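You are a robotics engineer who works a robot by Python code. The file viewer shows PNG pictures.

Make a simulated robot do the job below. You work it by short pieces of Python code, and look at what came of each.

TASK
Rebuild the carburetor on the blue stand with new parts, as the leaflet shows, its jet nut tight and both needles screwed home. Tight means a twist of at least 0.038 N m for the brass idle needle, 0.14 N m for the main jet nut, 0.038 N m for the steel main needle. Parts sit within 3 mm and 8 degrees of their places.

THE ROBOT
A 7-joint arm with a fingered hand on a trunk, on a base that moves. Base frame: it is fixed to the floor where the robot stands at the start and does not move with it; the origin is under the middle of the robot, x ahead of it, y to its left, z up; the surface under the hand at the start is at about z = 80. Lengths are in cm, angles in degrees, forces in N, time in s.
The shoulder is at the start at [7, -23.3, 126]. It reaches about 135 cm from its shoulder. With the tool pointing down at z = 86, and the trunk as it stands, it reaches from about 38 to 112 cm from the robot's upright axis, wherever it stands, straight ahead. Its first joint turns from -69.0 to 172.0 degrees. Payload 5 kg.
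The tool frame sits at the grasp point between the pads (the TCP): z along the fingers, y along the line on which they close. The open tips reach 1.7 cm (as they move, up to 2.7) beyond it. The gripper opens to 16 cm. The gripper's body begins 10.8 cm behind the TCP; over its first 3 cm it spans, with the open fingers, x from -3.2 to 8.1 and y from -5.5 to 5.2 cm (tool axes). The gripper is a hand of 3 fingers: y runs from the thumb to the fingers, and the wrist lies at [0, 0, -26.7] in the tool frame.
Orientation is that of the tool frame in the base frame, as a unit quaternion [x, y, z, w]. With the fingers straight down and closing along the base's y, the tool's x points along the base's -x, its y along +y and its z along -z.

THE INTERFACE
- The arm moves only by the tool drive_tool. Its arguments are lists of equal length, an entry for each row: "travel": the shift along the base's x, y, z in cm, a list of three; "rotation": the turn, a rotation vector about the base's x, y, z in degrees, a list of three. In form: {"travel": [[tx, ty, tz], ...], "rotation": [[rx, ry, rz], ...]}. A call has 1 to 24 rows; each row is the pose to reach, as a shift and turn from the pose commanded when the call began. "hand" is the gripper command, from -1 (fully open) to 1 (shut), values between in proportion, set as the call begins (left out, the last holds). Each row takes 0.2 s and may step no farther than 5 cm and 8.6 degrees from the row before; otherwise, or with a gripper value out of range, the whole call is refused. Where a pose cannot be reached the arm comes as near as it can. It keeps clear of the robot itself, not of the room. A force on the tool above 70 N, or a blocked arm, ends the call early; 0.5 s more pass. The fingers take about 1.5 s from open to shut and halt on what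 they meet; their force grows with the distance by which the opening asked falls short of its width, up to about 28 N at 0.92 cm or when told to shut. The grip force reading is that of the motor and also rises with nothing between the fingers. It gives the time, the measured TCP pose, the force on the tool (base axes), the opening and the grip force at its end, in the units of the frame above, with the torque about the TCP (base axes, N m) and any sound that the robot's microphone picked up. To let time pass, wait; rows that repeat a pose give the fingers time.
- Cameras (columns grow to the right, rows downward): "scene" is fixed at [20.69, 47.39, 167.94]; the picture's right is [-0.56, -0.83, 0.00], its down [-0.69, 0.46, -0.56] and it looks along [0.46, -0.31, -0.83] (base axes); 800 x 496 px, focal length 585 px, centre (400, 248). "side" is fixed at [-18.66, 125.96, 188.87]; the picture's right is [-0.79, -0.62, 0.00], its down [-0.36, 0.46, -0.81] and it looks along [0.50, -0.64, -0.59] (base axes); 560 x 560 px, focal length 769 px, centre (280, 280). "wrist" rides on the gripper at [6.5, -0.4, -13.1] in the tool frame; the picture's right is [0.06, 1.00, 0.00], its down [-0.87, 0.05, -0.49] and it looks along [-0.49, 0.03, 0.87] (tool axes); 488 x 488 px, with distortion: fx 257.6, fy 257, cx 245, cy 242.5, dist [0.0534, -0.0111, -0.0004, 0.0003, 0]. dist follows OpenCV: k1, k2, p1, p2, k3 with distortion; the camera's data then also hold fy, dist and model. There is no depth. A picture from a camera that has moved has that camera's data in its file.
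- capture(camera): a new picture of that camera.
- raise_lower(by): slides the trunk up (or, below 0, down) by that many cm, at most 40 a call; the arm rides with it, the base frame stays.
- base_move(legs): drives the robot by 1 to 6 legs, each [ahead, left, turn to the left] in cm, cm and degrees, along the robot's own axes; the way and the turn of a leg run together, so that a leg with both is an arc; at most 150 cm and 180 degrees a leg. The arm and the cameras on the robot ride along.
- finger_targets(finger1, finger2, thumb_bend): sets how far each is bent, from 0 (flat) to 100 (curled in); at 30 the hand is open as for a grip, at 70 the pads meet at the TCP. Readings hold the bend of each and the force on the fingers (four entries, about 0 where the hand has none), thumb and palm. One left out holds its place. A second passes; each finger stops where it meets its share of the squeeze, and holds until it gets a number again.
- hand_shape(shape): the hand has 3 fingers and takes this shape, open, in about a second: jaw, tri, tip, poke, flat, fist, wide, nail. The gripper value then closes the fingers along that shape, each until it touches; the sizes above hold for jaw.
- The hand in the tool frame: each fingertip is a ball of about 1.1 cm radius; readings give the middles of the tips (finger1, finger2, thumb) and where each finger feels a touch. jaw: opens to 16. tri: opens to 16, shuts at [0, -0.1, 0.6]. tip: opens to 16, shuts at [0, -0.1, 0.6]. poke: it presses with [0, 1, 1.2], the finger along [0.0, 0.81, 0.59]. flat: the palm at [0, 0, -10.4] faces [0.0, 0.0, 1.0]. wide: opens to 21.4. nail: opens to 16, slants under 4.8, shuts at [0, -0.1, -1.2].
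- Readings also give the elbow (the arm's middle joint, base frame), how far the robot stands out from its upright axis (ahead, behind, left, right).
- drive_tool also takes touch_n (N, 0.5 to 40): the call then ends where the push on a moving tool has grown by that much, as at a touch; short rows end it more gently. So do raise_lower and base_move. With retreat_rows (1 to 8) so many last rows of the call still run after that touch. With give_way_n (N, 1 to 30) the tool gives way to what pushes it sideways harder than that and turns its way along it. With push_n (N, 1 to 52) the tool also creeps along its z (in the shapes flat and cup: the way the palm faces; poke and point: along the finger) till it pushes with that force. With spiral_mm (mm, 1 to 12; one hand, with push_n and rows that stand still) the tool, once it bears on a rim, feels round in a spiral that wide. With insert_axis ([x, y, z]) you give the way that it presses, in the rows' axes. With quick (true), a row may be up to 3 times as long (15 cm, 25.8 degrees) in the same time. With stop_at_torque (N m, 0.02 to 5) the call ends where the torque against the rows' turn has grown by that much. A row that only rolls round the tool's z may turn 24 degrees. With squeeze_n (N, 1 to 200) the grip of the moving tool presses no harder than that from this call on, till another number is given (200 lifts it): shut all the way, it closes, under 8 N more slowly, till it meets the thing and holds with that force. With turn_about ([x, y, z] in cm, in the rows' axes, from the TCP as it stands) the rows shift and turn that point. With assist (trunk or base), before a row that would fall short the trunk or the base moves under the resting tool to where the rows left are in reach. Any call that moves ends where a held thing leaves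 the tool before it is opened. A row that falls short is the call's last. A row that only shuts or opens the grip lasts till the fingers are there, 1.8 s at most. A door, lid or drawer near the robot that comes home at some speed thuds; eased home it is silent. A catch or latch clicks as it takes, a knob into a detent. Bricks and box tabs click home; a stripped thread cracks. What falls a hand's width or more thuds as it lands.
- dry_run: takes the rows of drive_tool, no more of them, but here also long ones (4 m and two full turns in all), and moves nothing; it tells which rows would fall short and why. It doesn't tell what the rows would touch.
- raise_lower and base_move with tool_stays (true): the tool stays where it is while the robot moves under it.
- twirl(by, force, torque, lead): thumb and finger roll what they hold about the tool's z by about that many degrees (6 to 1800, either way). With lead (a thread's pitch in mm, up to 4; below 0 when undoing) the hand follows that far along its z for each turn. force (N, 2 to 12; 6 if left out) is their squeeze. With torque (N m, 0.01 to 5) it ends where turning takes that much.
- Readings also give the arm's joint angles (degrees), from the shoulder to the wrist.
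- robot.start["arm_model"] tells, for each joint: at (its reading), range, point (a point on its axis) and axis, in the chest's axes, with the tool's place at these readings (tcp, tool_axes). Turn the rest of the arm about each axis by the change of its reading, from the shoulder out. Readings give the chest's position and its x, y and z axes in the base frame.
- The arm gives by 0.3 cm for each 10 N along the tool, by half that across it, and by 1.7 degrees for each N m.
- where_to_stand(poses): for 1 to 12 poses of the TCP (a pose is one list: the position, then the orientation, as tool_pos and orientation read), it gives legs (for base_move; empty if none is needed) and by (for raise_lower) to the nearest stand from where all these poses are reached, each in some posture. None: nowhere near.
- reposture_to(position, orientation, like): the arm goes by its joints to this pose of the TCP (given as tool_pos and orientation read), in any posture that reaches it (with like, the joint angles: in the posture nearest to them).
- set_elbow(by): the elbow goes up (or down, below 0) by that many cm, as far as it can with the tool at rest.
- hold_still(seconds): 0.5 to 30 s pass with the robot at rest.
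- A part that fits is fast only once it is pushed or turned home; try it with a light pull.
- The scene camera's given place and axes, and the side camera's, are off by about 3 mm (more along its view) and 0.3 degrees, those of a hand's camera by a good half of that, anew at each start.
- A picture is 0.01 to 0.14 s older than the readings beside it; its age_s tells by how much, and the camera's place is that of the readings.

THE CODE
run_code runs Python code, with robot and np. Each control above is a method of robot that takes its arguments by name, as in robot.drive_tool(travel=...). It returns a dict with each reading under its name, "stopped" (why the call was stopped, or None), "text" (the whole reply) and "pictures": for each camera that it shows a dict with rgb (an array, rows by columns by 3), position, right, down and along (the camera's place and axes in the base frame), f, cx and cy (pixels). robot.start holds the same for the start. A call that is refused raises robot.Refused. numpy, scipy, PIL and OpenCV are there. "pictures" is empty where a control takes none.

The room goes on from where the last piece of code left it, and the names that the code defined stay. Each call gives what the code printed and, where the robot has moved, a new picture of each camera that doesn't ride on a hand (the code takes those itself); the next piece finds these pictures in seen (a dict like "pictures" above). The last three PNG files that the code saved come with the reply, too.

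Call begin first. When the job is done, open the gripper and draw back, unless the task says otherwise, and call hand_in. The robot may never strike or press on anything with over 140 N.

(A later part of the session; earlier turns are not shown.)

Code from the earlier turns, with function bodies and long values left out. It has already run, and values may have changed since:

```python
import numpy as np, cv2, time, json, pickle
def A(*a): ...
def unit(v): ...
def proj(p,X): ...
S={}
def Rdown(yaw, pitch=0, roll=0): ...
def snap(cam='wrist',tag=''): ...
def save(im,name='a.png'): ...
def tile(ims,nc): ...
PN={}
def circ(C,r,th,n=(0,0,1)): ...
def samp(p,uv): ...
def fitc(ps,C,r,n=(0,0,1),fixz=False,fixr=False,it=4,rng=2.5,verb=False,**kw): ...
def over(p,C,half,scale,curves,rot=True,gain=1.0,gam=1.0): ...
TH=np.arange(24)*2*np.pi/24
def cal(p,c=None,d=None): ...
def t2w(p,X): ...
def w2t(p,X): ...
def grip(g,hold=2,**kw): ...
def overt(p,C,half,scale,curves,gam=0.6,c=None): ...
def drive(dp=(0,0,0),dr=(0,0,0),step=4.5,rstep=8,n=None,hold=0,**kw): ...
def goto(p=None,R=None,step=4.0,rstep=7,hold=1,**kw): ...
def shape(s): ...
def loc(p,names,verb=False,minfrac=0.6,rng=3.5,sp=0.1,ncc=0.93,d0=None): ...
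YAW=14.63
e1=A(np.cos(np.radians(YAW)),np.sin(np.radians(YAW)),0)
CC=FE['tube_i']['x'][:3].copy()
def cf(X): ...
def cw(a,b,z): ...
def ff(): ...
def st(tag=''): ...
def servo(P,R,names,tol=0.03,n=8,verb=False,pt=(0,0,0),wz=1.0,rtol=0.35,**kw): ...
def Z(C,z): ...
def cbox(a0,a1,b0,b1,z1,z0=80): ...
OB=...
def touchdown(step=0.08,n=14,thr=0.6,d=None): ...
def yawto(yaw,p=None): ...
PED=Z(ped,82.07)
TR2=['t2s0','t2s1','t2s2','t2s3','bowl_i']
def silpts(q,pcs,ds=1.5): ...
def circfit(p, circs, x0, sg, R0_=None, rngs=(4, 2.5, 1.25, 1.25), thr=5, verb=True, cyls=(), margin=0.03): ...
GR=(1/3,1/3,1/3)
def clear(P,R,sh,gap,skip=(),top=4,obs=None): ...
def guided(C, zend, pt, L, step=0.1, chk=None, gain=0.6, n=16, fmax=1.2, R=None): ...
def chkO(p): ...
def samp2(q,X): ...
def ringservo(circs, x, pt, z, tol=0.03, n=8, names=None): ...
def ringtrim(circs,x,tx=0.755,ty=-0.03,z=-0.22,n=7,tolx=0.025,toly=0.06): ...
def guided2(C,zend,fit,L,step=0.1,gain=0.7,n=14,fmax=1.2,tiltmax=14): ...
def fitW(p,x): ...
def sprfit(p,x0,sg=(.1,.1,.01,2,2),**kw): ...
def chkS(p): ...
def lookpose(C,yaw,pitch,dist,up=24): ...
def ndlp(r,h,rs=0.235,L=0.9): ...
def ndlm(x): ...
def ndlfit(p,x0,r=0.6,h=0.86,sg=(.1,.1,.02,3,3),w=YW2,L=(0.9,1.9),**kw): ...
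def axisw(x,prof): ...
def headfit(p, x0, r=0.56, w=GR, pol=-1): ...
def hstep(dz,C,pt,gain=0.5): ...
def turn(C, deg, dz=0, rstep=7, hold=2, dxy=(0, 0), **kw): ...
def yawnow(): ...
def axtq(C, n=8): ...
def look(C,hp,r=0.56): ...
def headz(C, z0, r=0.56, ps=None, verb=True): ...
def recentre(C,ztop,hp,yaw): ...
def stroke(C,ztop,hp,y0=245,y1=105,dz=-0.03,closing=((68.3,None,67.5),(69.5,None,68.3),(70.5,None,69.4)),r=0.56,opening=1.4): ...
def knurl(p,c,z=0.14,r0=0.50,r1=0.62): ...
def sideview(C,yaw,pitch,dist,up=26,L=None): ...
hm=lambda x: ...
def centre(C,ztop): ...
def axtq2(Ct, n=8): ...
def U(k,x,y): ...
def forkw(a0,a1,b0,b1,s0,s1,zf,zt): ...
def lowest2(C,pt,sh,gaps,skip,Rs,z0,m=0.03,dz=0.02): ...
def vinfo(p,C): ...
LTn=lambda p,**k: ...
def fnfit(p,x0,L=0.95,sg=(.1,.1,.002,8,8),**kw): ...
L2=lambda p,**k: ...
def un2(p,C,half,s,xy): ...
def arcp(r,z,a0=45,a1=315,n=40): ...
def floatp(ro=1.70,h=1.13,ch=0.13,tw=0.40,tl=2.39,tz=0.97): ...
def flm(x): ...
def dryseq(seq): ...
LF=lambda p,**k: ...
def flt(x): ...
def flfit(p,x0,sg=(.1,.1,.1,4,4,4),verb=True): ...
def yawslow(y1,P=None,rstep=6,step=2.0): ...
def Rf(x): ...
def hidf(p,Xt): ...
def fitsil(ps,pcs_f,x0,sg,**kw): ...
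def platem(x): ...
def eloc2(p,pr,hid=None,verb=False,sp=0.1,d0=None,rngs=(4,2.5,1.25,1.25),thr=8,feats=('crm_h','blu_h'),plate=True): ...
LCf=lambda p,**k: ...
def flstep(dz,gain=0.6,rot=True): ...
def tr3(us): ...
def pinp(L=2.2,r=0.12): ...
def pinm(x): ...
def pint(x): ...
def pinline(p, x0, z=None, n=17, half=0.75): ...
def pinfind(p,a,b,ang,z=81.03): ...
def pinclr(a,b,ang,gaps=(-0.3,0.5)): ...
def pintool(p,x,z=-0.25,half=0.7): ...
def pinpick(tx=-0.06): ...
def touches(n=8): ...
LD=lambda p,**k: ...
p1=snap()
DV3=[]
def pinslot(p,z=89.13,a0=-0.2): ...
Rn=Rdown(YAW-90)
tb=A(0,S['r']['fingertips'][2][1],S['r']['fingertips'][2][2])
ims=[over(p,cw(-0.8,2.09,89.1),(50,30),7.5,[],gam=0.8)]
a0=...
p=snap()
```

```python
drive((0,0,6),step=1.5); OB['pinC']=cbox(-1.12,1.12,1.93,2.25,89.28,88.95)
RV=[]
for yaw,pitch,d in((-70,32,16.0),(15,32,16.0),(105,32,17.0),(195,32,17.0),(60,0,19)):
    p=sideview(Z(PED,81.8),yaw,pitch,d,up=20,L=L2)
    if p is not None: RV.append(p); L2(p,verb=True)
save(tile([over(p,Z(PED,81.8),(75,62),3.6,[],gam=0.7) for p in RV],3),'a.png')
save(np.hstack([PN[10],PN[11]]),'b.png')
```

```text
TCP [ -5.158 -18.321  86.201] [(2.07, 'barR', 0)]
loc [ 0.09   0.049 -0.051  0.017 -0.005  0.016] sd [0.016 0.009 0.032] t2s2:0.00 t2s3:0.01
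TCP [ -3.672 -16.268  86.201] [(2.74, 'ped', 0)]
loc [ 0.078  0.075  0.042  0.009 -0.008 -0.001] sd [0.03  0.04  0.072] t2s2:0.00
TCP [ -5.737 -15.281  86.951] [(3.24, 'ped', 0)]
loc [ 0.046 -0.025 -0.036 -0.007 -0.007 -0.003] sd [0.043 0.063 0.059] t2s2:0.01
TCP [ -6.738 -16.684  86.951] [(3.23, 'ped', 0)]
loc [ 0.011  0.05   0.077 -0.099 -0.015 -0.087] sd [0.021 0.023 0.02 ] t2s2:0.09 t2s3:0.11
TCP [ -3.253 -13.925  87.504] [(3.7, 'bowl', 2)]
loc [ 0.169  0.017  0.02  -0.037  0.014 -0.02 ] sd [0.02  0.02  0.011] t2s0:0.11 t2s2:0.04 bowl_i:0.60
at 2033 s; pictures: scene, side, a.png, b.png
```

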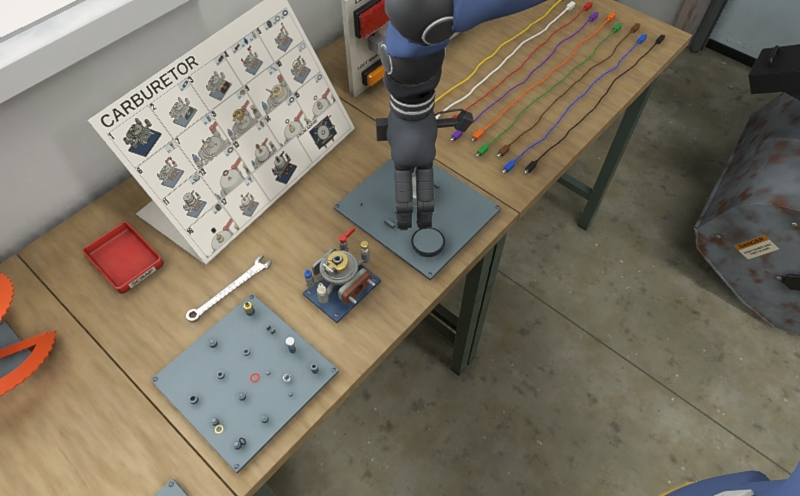

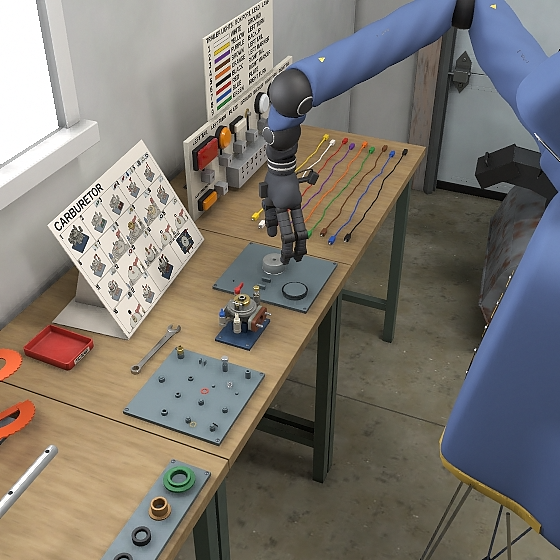

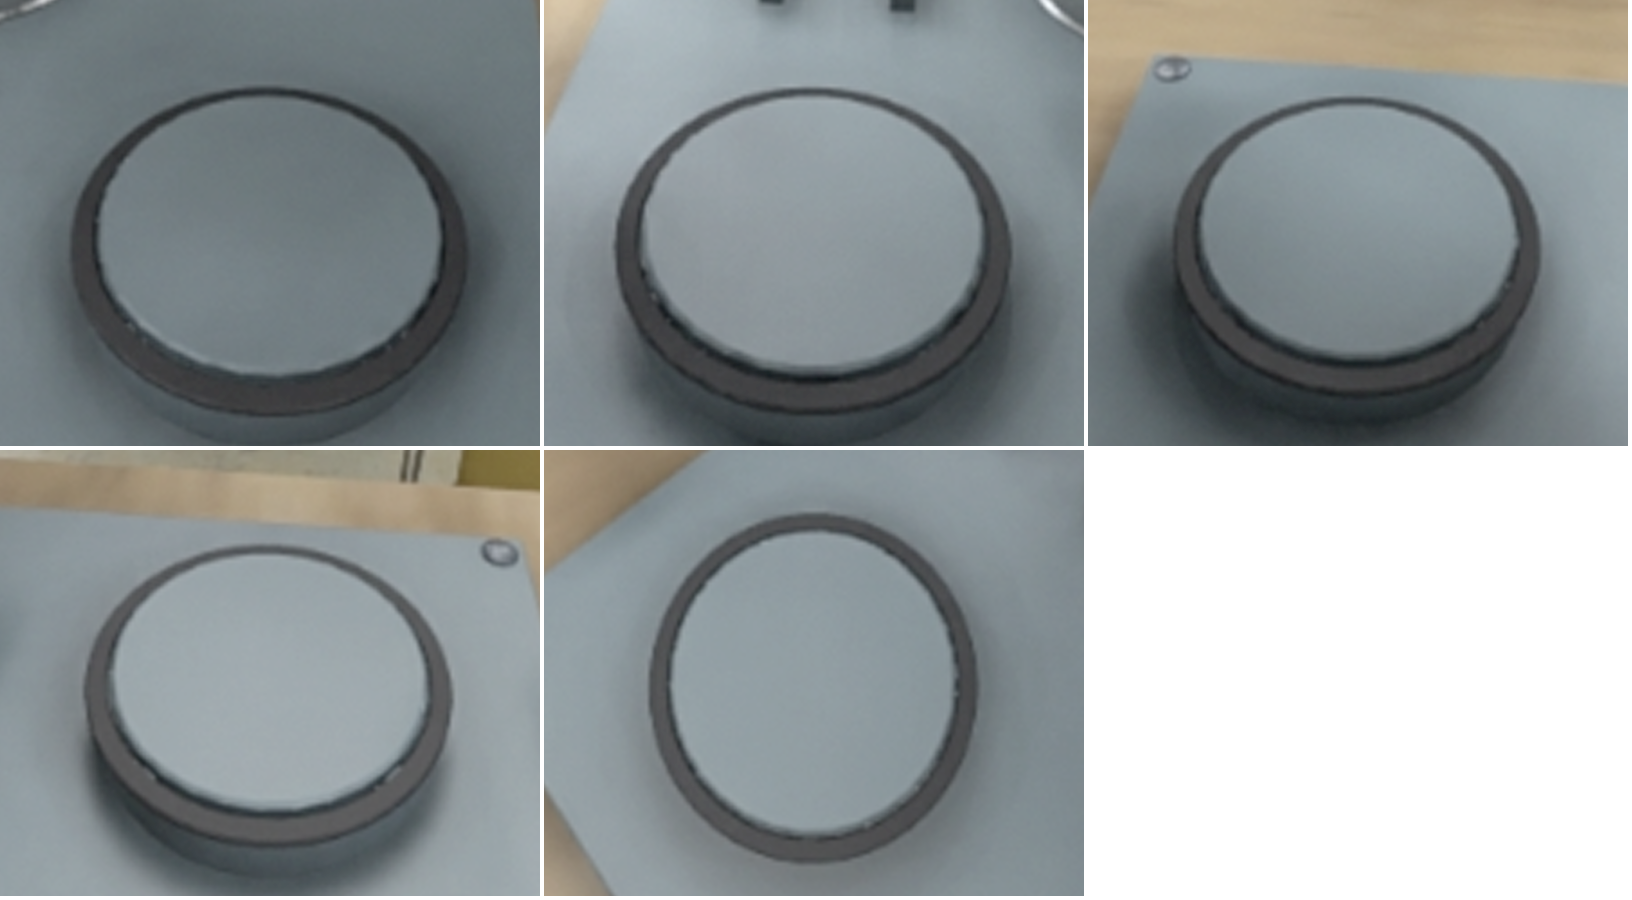

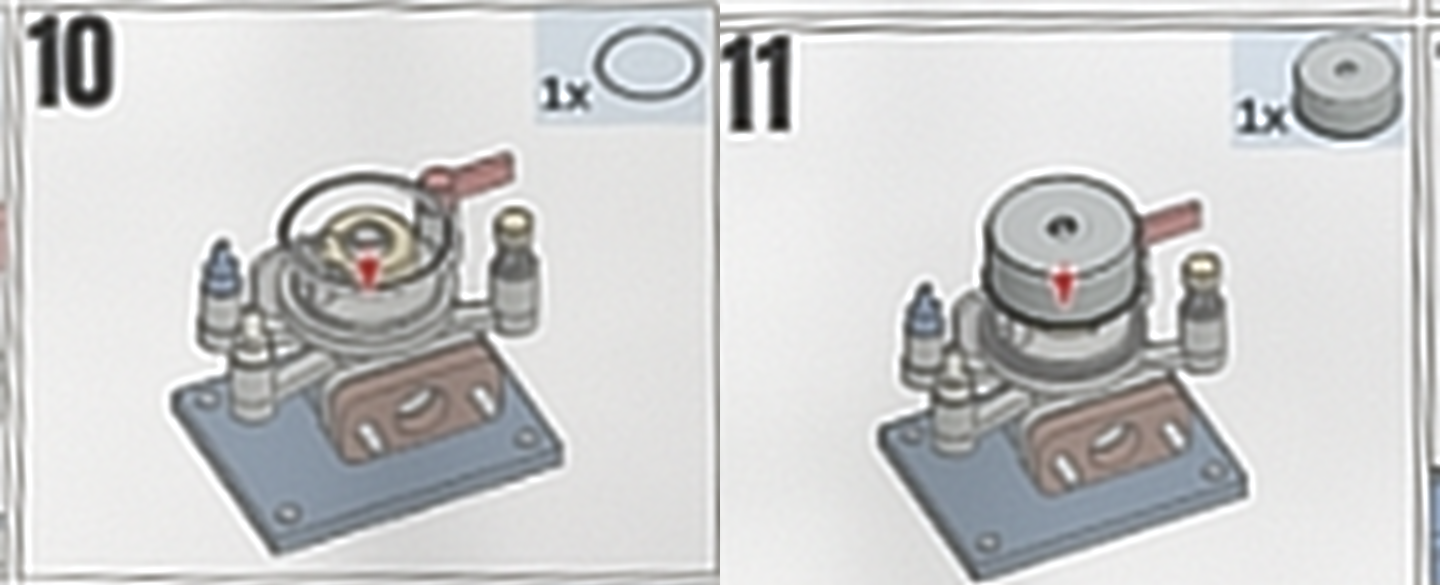

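```python
Lp=lambda p,**k: loc(p,TR2+['ped'],minfrac=0.6,**k)
for q in RV: Lp(q,verb=True)
xo=fitc(RV,Z(PED,81.85),3.07,pol=1,verb=True,rng=1.5); print(cf(xo[:3]))
# radial profiles in the near direction
import matplotlib; matplotlib.use('Agg')
ims=[]
for q in RV[:4]:
    v=unit(Z(q['position']-PED,0)); C=Z(PED+v*2.9,81.7); w=A(-v[1],v[0],0); t=np.arctan2(v[1],v[0])
    def arc(r,z): a=t+np.linspace(-0.5,0.5,9); return PED+np.c_[r*np.cos(a),r*np.sin(a),np.full(9,z)]
    ims.append(over(q,C,(28,20),14,[arc(3.07,81.85),arc(3.07,81.7),arc(2.68,81.85),arc(2.61,82.07),arc(2.9,80.92)],gam=0.45))
save(tile(ims,2),'a.png')
shape('nail')
for g in(7,6.5,6.0,5.6,5.2,4.8,4.4):
    grip(g,hold=3); print(g,S['r']['finger_gap'],S['r']['fingertips'],S['r']['bend'])
```

```text
loc [ 0.089  0.049 -0.031  0.046 -0.021  0.003] sd [0.014 0.008 0.024] t2s2:0.03 t2s3:0.06 ped:0.65
loc [ 0.083  0.081  0.025  0.023  0.006 -0.03 ] sd [0.015 0.016 0.016] t2s2:0.04 ped:0.05
loc [ 0.009  0.041 -0.079 -0.022 -0.026  0.011] sd [0.018 0.03  0.034] t2s2:0.07 ped:0.04
loc [-0.008  0.048  0.097 -0.052 -0.015 -0.039] sd [0.017 0.014 0.018] t2s2:0.47 t2s3:0.04 ped:0.04
loc [ 0.178  0.002  0.015 -0.008  0.03  -0.011] sd [0.017 0.018 0.011] t2s0:0.07 t2s2:0.12 bowl_i:0.67 ped:0.13
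[67.503 10.131 81.858  3.07 ] n 156 med 0.169
[ -5.549 -16.484  81.858]
Traceback (most recent call last):
  File "code251", line 5, in <module>
    import matplotlib; matplotlib.use('Agg')
    ^^^^^^^^^^^^^^^^^
ModuleNotFoundError: No module named 'matplotlib'
at 2033 s; pictures: none, as the robot has not moved
```

```python
ims=[]
for q in RV[:4]:
    v=unit(Z(q['position']-PED,0)); C=Z(PED+v*2.9,81.6); w=A(-v[1],v[0],0); t=np.arctan2(v[1],v[0])
    def arc(r,z): a=t+np.linspace(-0.45,0.45,7); return PED+np.c_[r*np.cos(a),r*np.sin(a),np.full(7,z)]
    ims.append(over(q,C,(28,20),14,[arc(3.07,81.86),arc(3.07,81.71),arc(2.68,81.86),arc(2.61,82.07),arc(2.9,80.92)],gam=0.45))
save(tile(ims,2),'a.png')
shape('nail')
for g in(7,6.5,6.0,5.6,5.2,4.8,4.4):
    grip(g,hold=3); print(g,S['r']['finger_gap'],S['r']['fingertips'],S['r']['bend'])
```

```text
7 6.97 [[1.45, 4.55, 0.48], [-1.51, 4.55, 0.51], [0.02, -4.67, 0.34]] [53.0, 53.0, 51.0]
6.5 6.98 [[1.51, 4.29, 0.53], [-1.52, 4.33, 0.5], [0.03, -4.42, 0.4]] [54.0, 54.0, 52.0]
6.0 6.05 [[1.55, 4.19, -0.19], [-1.59, 4.1, -0.22], [-0.03, -4.19, -0.38]] [57.0, 57.0, 42.0]
5.6 5.64 [[1.47, 3.75, -0.51], [-1.45, 3.83, -0.5], [0.07, -3.93, -0.8]] [59.0, 59.0, 42.0]
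5.2 5.54 [[1.54, 3.68, -0.52], [-1.5, 3.66, -0.65], [0.0, -3.72, -0.76]] [59.0, 60.0, 44.0]
4.8 4.85 [[1.48, 3.44, -1.19], [-1.5, 3.34, -1.13], [0.05, -3.6, -1.22]] [62.0, 62.0, 46.0]
4.4 4.26 [[1.58, 3.09, -1.26], [-1.55, 3.19, -1.16], [0.1, -3.33, -1.33]] [63.0, 64.0, 50.0]
at 2051 s; pictures: scene, side, a.png
```

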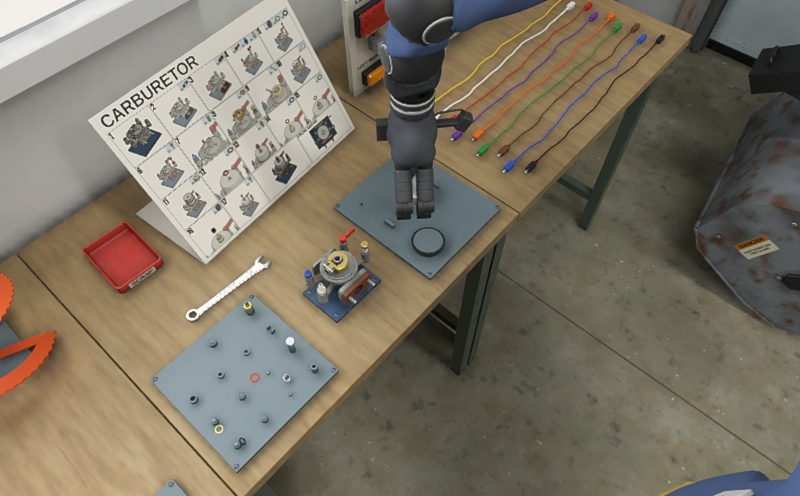

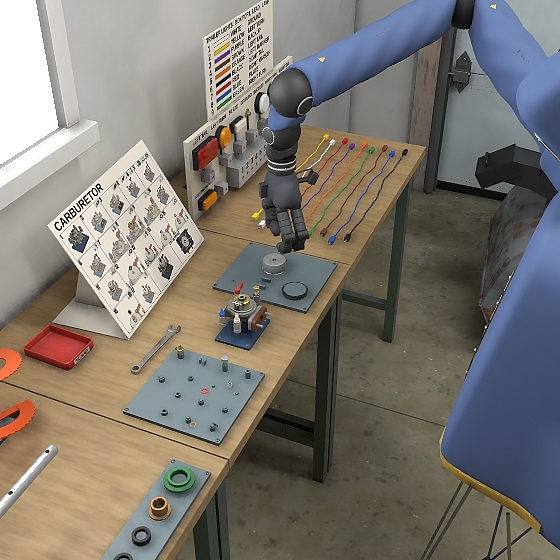

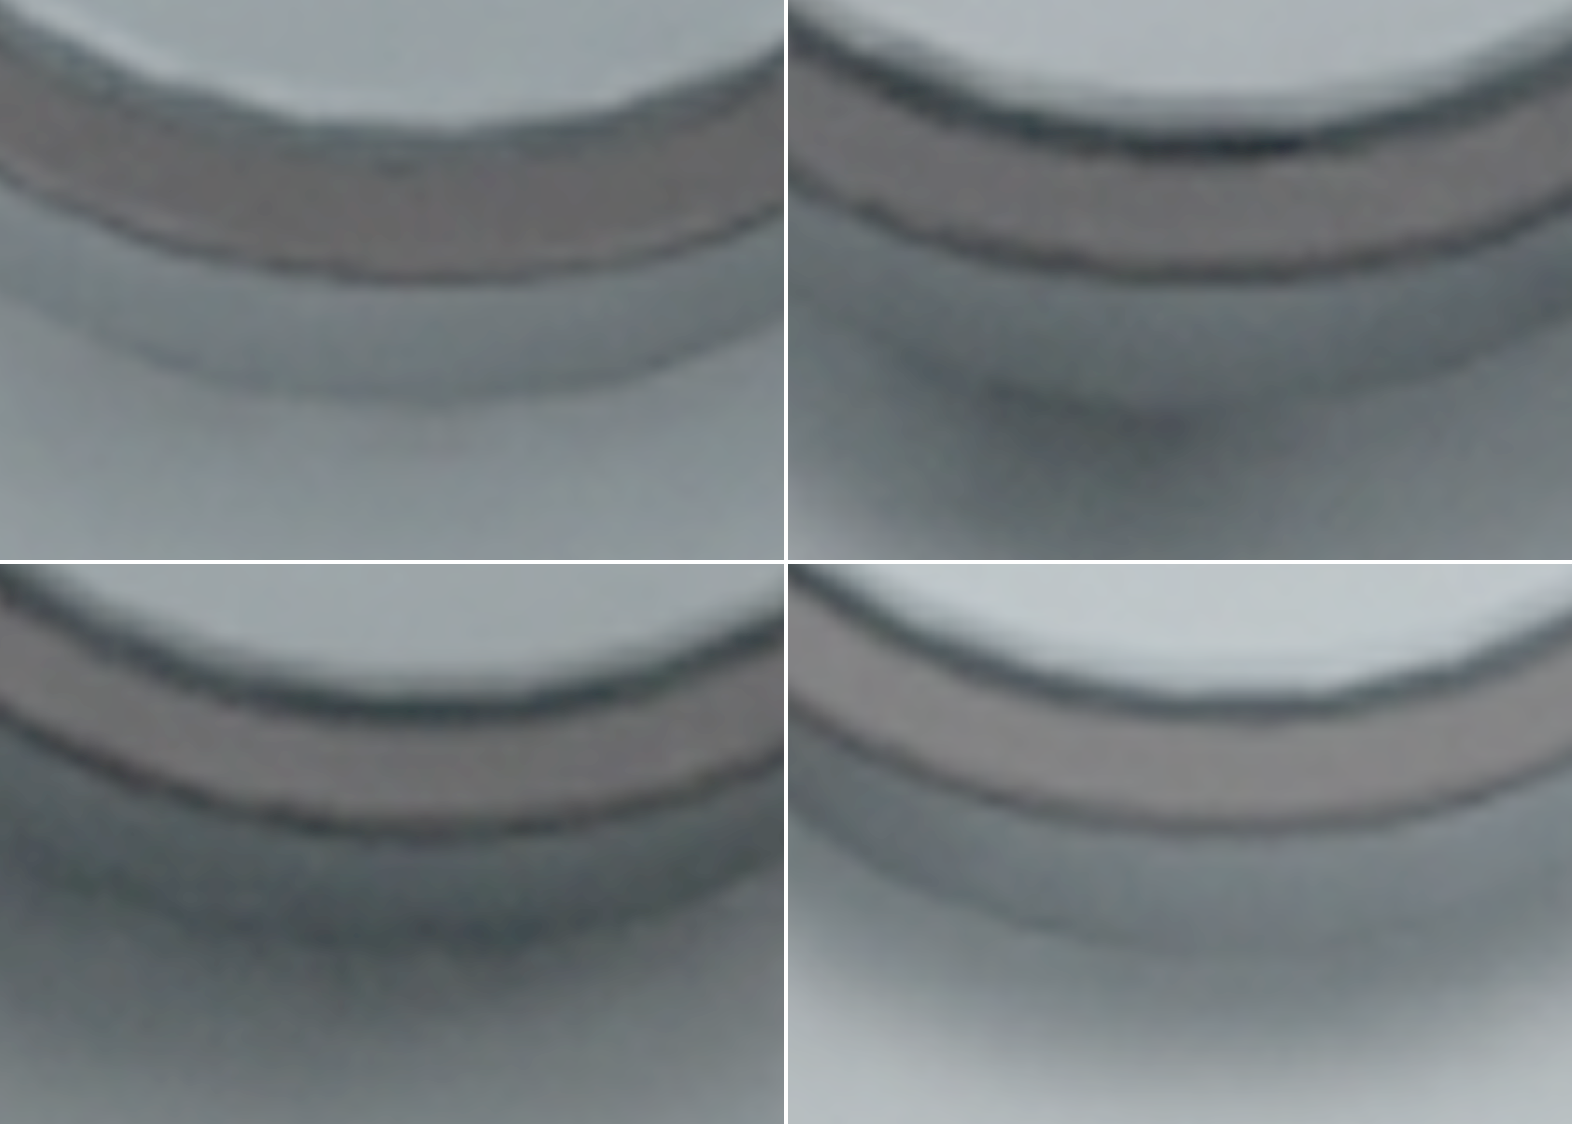

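```python
PED=Z(PED,0); ims=[]
for q in RV[:2]:
    v=unit(Z(q['position']-PED,0)); C=Z(PED+v*2.9,81.6); t=np.arctan2(v[1],v[0])
    def arc(r,z): a=t+np.linspace(-0.45,0.45,7); return PED+np.c_[r*np.cos(a),r*np.sin(a),np.full(7,z)]
    ims.append(over(q,C,(28,20),14,[arc(3.07,81.86),arc(3.07,81.71),arc(2.68,81.86),arc(2.61,82.07),arc(2.9,80.92)],gam=0.45))
save(tile(ims,2),'b.png')
print({k:(round(OB[k][1][2]+OB[k][3][2],2)) for k in('flange','bflange','leverC')})
RG=Z(xo[:3],0); pr_=A(0,0.16,0.95)
for y in(-75,-60,-90,15,105,90,120,195):
    R=Rdown(y); print(y,lowest2(CC,pr_,'tip',[5.75,6.3],('rim','deck'),[(y,R)],87.0,m=0.03,dz=0.02),clear(Z(RG,81.86)-R@pr_,R,'tip',6.4,skip=('ped','tray2','bench'),top=1))
shape('tip'); grip(6.5); R=Rdown(15)
yawto(15,Z(RG,90)-R@pr_); goto(Z(RG,84.2)-R@pr_,R,step=2)
p=servo(Z(RG,83.5),R,Lp,pt=pr_,tol=0.05,wz=0.3,n=3); st()
save(over(p,Z(RG,81.8),(170,110),4.2,[circ(Z(RG,81.86),3.07,TH)],gam=0.7),'a.png')
```

```text
{'flange': np.float64(86.45), 'bflange': np.float64(86.45), 'leverC': np.float64(87.78)}
-75 [(87.31, -75, 'bflange0')] [(1.5, 'barR', 1)]
-60 [(87.36, -60, 'bflange0')] [(1.54, 'barR', 1)]
-90 [(87.36, -90, 'bflange1')] [(1.5, 'barL', 0)]
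15 [(89.88, 15, 'idlN2')] [(3.92, 'idlN', 1)]
105 [(87.36, 105, 'flange0')] [(1.48, 'barL', 2)]
90 [(87.36, 90, 'flange0')] [(1.36, 'barR', 2)]
120 [(87.36, 120, 'flange0')] [(1.38, 'barL', 2)]
195 [(89.59, 195, 'idlN1')] [(3.44, 'bowl', 0)]
servo end [-0.004  0.005 -0.001] [-0.001  0.254 -0.125] it 2 n 4
 z 84.48 gap 6.47 gf 0.1 ff [0.1, 0.0, 0.0, 0.0, 0.0, 0.0] F [0.1, 0.2, -0.6] T [0.03, -0.01, -0.01] tips [[1.57, 4.33, 0.7], [-1.47, 4.24, 0.63], [-0.02, -4.51, 0.48]]
at 2060 s; pictures: scene, side, b.png, a.png
```

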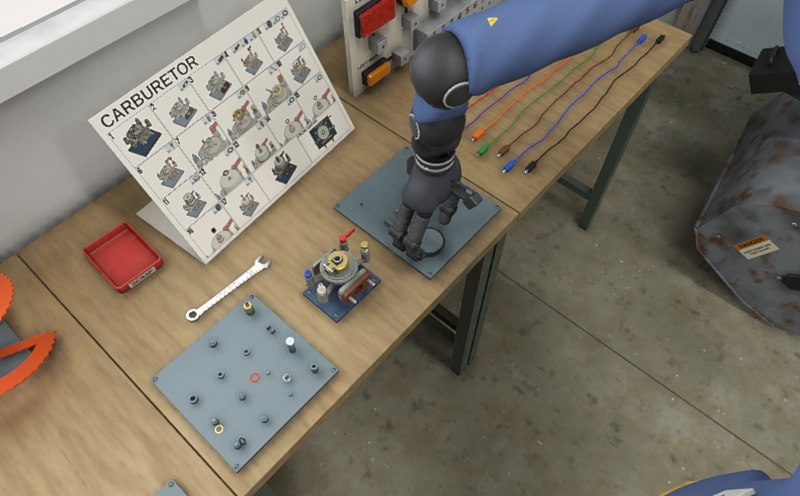

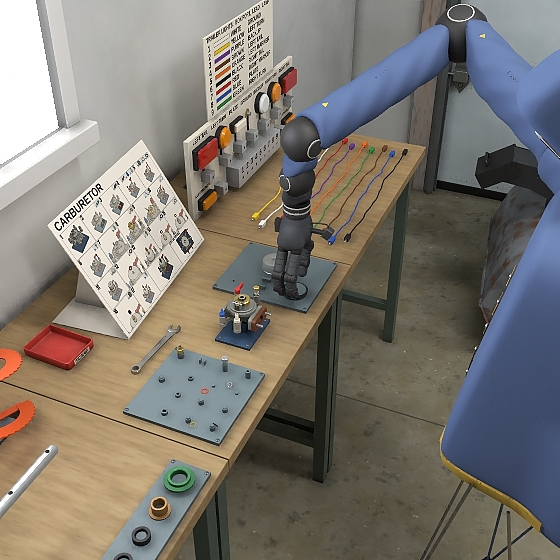

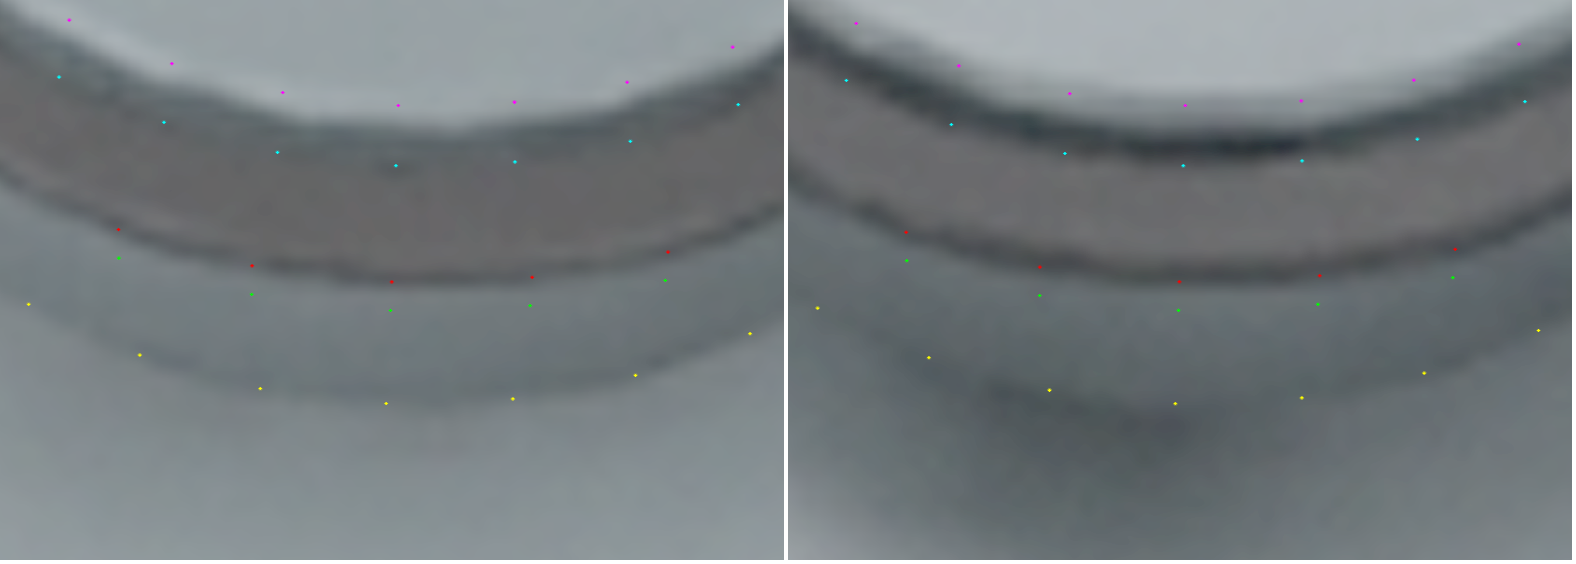

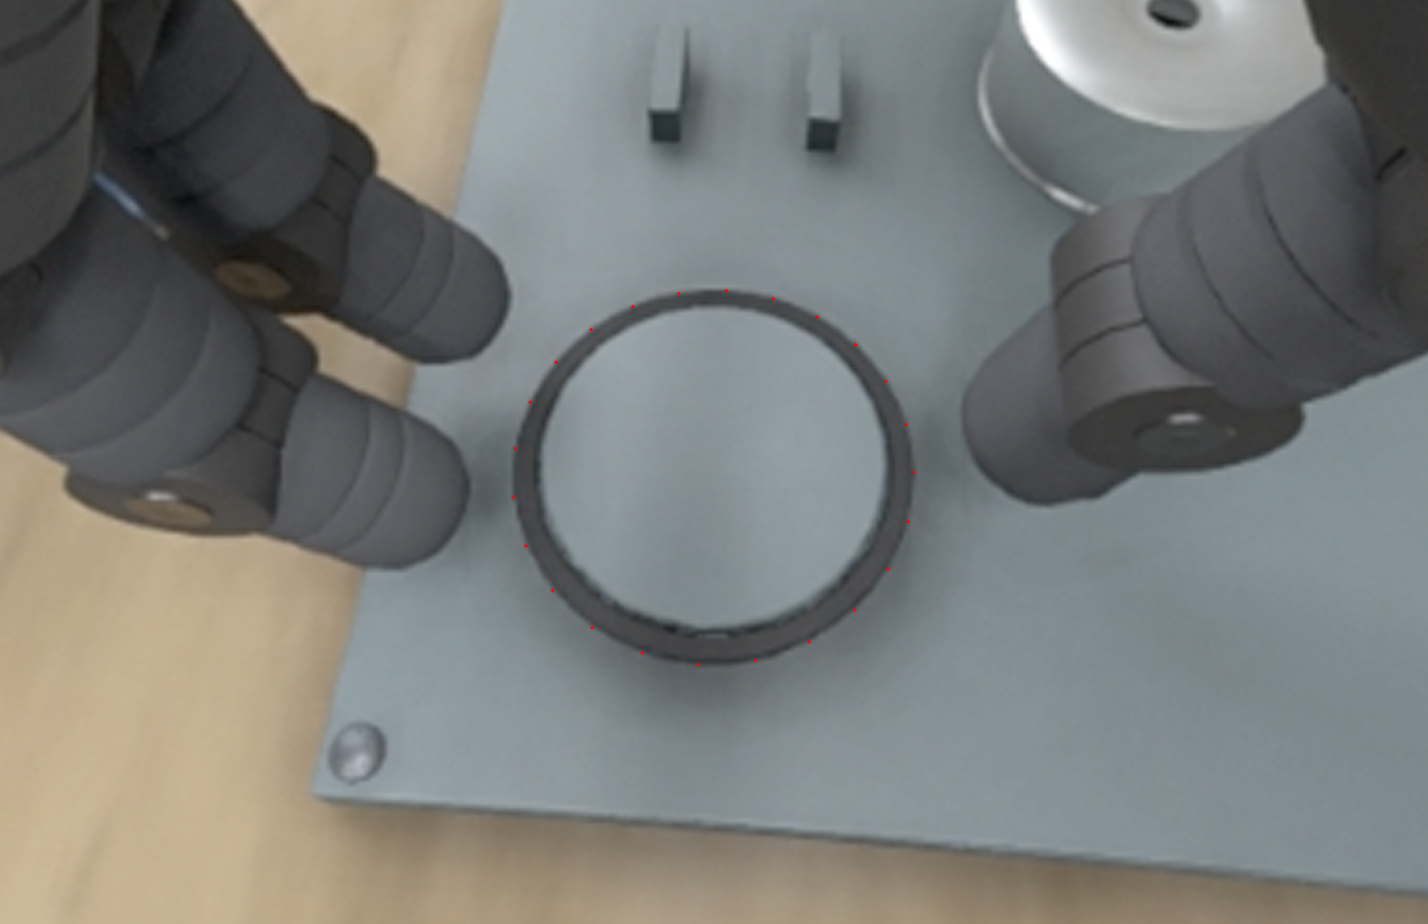

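```python
log=guided(RG,82.15,pr_,Lp,step=0.45,gain=0.7,n=6,fmax=0.35)
print(touchdown(0.06,9,0.25)); st()
grip(6.05,hold=2); st()
for i in range(5):
    f=[ff()[k] for k in(0,1,4)]; print(f)
    if sum(f)<0.6: break
    drive((0,0,0.035),hold=1)
p0_=snap(); Lp(p0_); print('ring in tool',w2t(p0_,Z(RG,81.86)))
drive(hand=1,hold=6,squeeze_n=3); st(); p1=snap(); Lp(p1)
drive((0,0,0.17),hold=2); st(); p2=snap(); Lp(p2)
save(tile([overt(q,A(0,0,0.9),(85,62),4.5,[],gam=0.6) for q in(p1,p2)],2),'a.png')
```

```text
z 83.50 e [-0.004  0.006] ff [0.1 0.  0. ] F [0.1, 0.2, -0.6]  
z 83.10 e [0.042 0.034] ff [0.  0.1 0.1] F [0.33, 0.15, 0.11]  
z 82.62 e [-0.056  0.04 ] ff [0. 0. 0.] F [0.08, 0.17, -0.28]  
z 82.17 e [ 0.047 -0.001] ff [0. 0. 0.] F [0.23, -0.07, -0.16]  
True
 z 82.64 gap 6.48 gf 0.0 ff [0.8, 0.0, 0.0, 0.0, 0.0, 0.1] F [0.5, 0.5, 1.6] T [0.04, 0.03, 0.03] tips [[1.57, 4.33, 0.7], [-1.47, 4.24, 0.63], [-0.02, -4.51, 0.48]]  {'touch': [[1.93, 4.41, 1.82], None, None]}
 z 82.63 gap 6.01 gf 0.1 ff [0.5, 0.1, 0.0, 0.0, 0.0, 0.0] F [-0.04, -0.09, 0.55] T [0.0, 0.0, 0.0] tips [[1.52, 4.12, 0.65], [-1.45, 4.06, 0.6], [-0.04, -4.25, 0.45]]  {'touch': [[1.98, 3.97, 1.89], None, None]}
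[0.5, 0.1, 0.0]
[0.3, 0.0, 0.1]
ring in tool [-0.007  0.179  0.92 ]
 z 82.64 gap 5.36 gf 3.0 ff [1.3, 1.6, 0.0, 0.1, 3.0, 0.0] F [-0.08, 0.43, 0.83] T [-0.02, -0.05, 0.01] tips [[1.52, 3.68, 0.56], [-1.5, 3.7, 0.58], [-0.04, -3.9, 0.51]]  {'touch': [[1.25, 2.87, 0.79], [-1.2, 2.89, 0.73], [0.02, -2.94, 0.86]]}
 z 82.95 gap 5.35 gf 2.9 ff [1.1, 1.3, 0.1, 0.1, 2.1, 0.1] F [-0.1, -0.12, 0.44] T [0.02, 0.0, -0.01] tips [[1.52, 3.68, 0.56], [-1.5, 3.7, 0.58], [0.02, -3.9, 0.41]]  {'touch': [[1.26, 2.8, 0.87], [-1.2, 2.81, 0.76], [-0.05, -2.88, 1.02]]}
at 2070 s; pictures: scene, side, a.png
```

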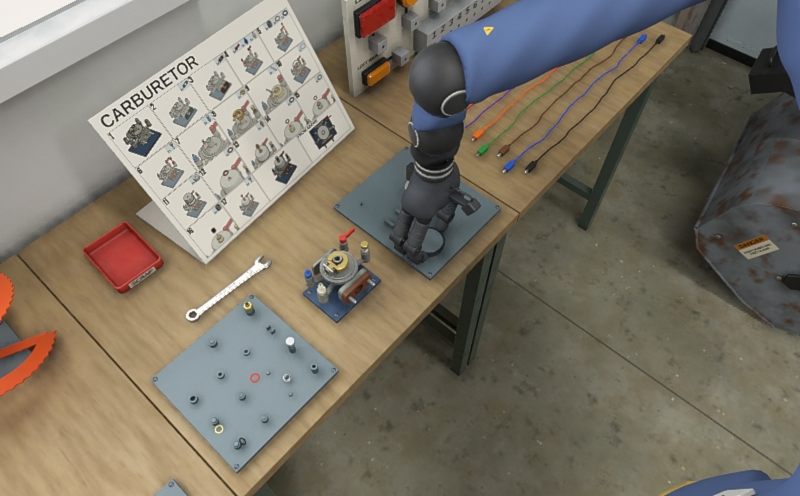

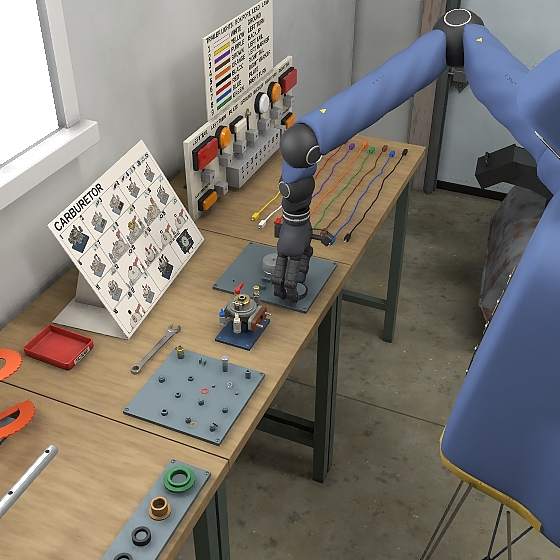

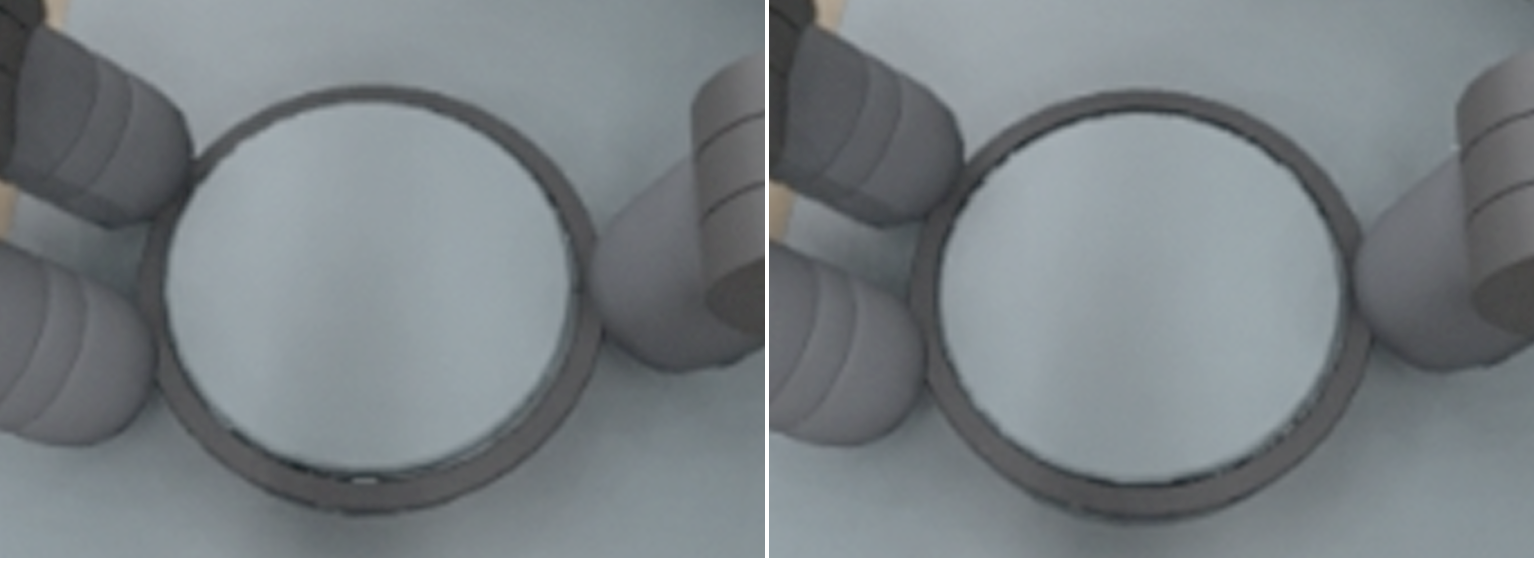

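```python
BR=[(3.05,0.05,'far',dict(w=GR,pol=1)),(3.05,-0.05,'near',dict(w=GR,pol=1))]
def bigfit(p,x0,sg=(.1,.1,.15,4,4),verb=True,C=BR): return circfit(p,C,x0,sg,rngs=(3,1.5,1.25),margin=0.1,verb=verb)
xr=A(0,0.1,0.92,0,0)
for q in(p0_,p1,p2): bigfit(q,xr)
print(touches(8)); p3=snap(); xr,inf=bigfit(p3,xr); st(); Lp(p3); print(t2w(p3,xr[:3])-RG)
print(touches(8)); p4=snap(); xr,inf=bigfit(p4,xr); st()
save(tile([overt(q,A(0,0,0.9),(70,52),5.5,[],gam=0.6) for q in(p2,p4)],2),'a.png')
```

```text
circfit [ 0.002  0.17   0.883 -0.1    0.334] sd [0.008 0.005 0.024 0.274 0.348] n 51 inl 49
circfit [0.006 0.123 0.905 0.08  0.283] sd [0.009 0.005 0.026 0.286 0.36 ] n 46 inl 43
circfit [ 0.042  0.096  1.009 -1.622 -0.536] sd [0.01  0.006 0.031 0.327 0.475] n 44 inl 38
[[ 1.2    2.799  0.873]
 [-1.201  2.804  0.805]
 [-0.001 -2.904  0.999]]
circfit [ 0.041  0.096  1.007 -1.655 -0.161] sd [0.01  0.005 0.031 0.313 0.455] n 43 inl 38
 z 82.94 gap 5.35 gf 3.4 ff [1.1, 1.2, 0.0, 0.0, 2.1, 0.0] F [-0.06, 0.45, 0.3] T [-0.05, -0.01, -0.02] tips [[1.52, 3.68, 0.56], [-1.5, 3.7, 0.58], [0.02, -3.9, 0.41]]  {'touch': [[1.14, 2.77, 0.92], [-1.15, 2.79, 0.95], [0.04, -2.82, 1.0]]}
[ 0.03  -0.047 81.962]
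[[ 1.185  2.777  0.915]
 [-1.209  2.808  0.89 ]
 [ 0.033 -2.894  1.008]]
circfit [ 0.04   0.096  1.02  -1.745 -0.296] sd [0.01  0.006 0.032 0.318 0.492] n 42 inl 37
 z 82.95 gap 5.35 gf 3.1 ff [1.2, 1.2, 0.0, 0.0, 2.0, 0.1] F [-0.58, -0.12, 0.72] T [0.02, 0.0, -0.01] tips [[1.52, 3.68, 0.56], [-1.5, 3.7, 0.58], [0.02, -3.9, 0.41]]  {'touch': [[1.18, 2.82, 0.94], [-1.19, 2.83, 0.91], [0.12, -2.89, 0.99]]}
at 2078 s; pictures: scene, side, a.png
```

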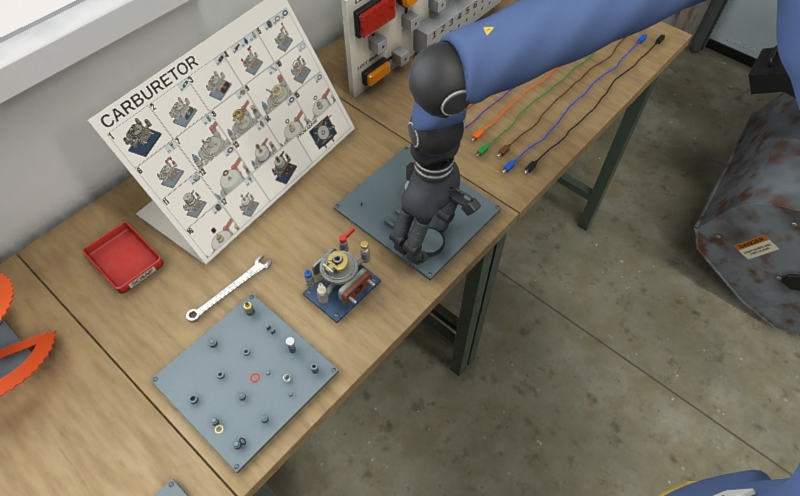

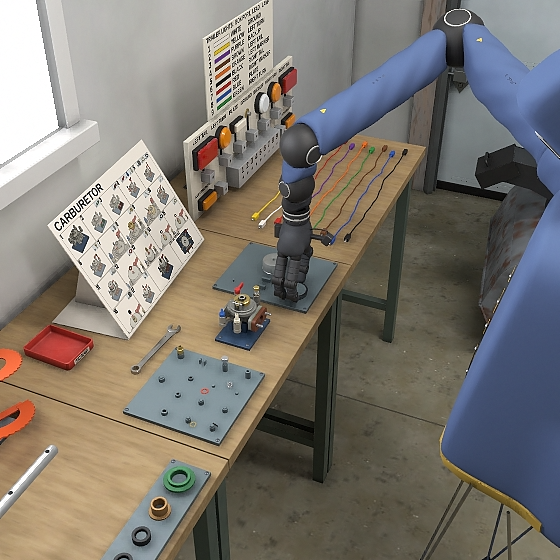

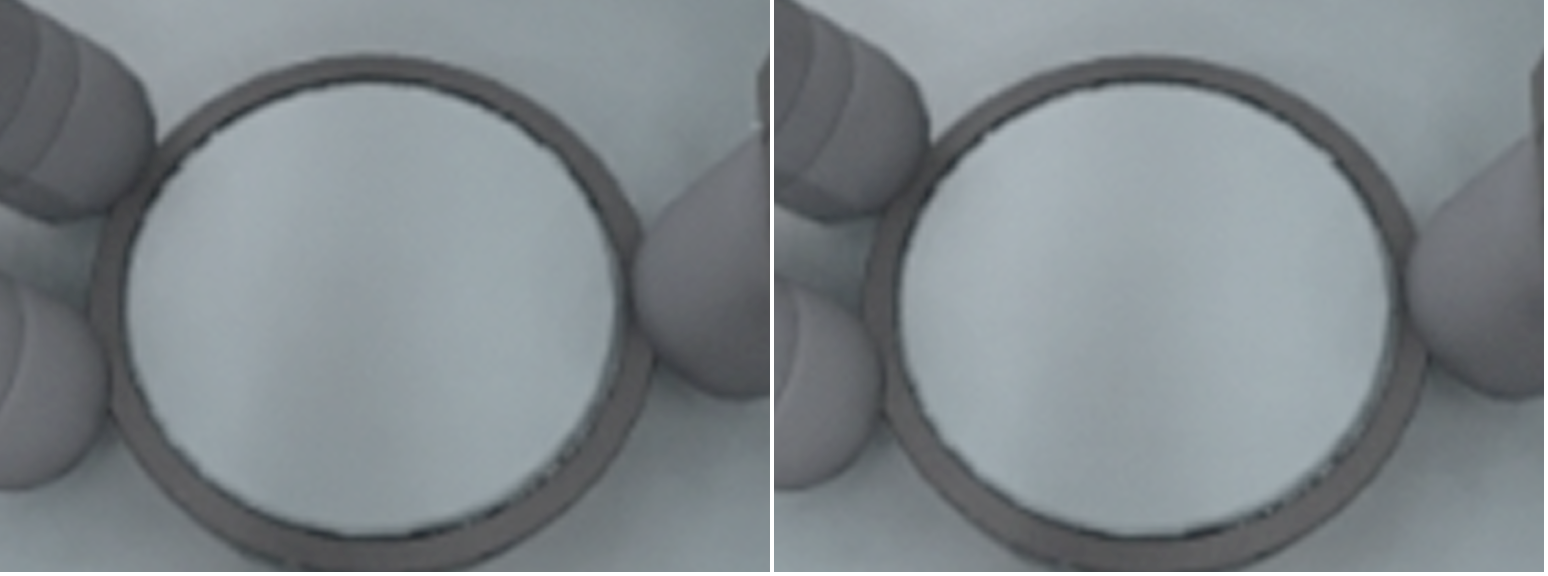

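```python
drive((0,0,-0.17),hold=1); grip(6.5,hold=2); p=snap(); Lp(p); x,inf=bigfit(p,A(0,0.1,0.92,0,0)); print(cf(t2w(p,x[:3])),x)
RG=Z(t2w(p,x[:3]),0)
drive((0,0,1),step=0.5); drive((0,0,4),step=2); shape('nail'); grip(6.2,hold=2); grip(5.6,hold=3); st()
pr_=A(0,0.06,0)
goto(Z(RG,83.3)-R@pr_,R,step=1.5)
log=guided(RG,82.0,pr_,Lp,step=0.4,gain=0.7,n=7,fmax=0.35); st(); p=log[-1]
save(overt(p,A(0,0,0),(110,62),6,[],gam=0.6),'a.png')
```

```text
circfit [0.009 0.117 0.86  0.07  0.133] sd [0.007 0.004 0.021 0.276 0.334] n 55 inl 46
[ -5.546 -16.522  81.887] [0.009 0.117 0.86  0.07  0.133]
 z 87.76 gap 5.7 gf 0.0 ff [0.0, 0.0, 0.0, 0.0, 0.0, 0.1] F [0.01, 0.07, 0.18] T [-0.01, 0.03, -0.02] tips [[1.51, 3.76, -0.51], [-1.47, 3.85, -0.46], [-0.07, -3.83, -0.68]]  
z 83.13 e [-0.077  0.114] ff [0.1 0.1 0. ] F [0.6, 0.5, 0.7]  
z 82.71 e [-0.068  0.046] ff [0.  0.  0.1] F [-0.24, 0.16, 0.06]  
z 82.34 e [-0.006  0.021] ff [0.  0.  0.1] F [0.03, 0.24, -0.09]  
z 81.96 e [ 0.025 -0.069] ff [0.1 0.  0.1] F [0.15, -0.17, 0.11]  
 z 81.88 gap 5.64 gf 0.2 ff [0.1, 0.0, 0.1, 0.0, 0.1, 0.1] F [0.15, -0.17, 0.11] T [0.03, -0.03, -0.01] tips [[1.52, 3.86, -0.49], [-1.45, 3.86, -0.53], [0.06, -3.96, -0.72]]
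at 2091 s; pictures: scene, side, a.png
```

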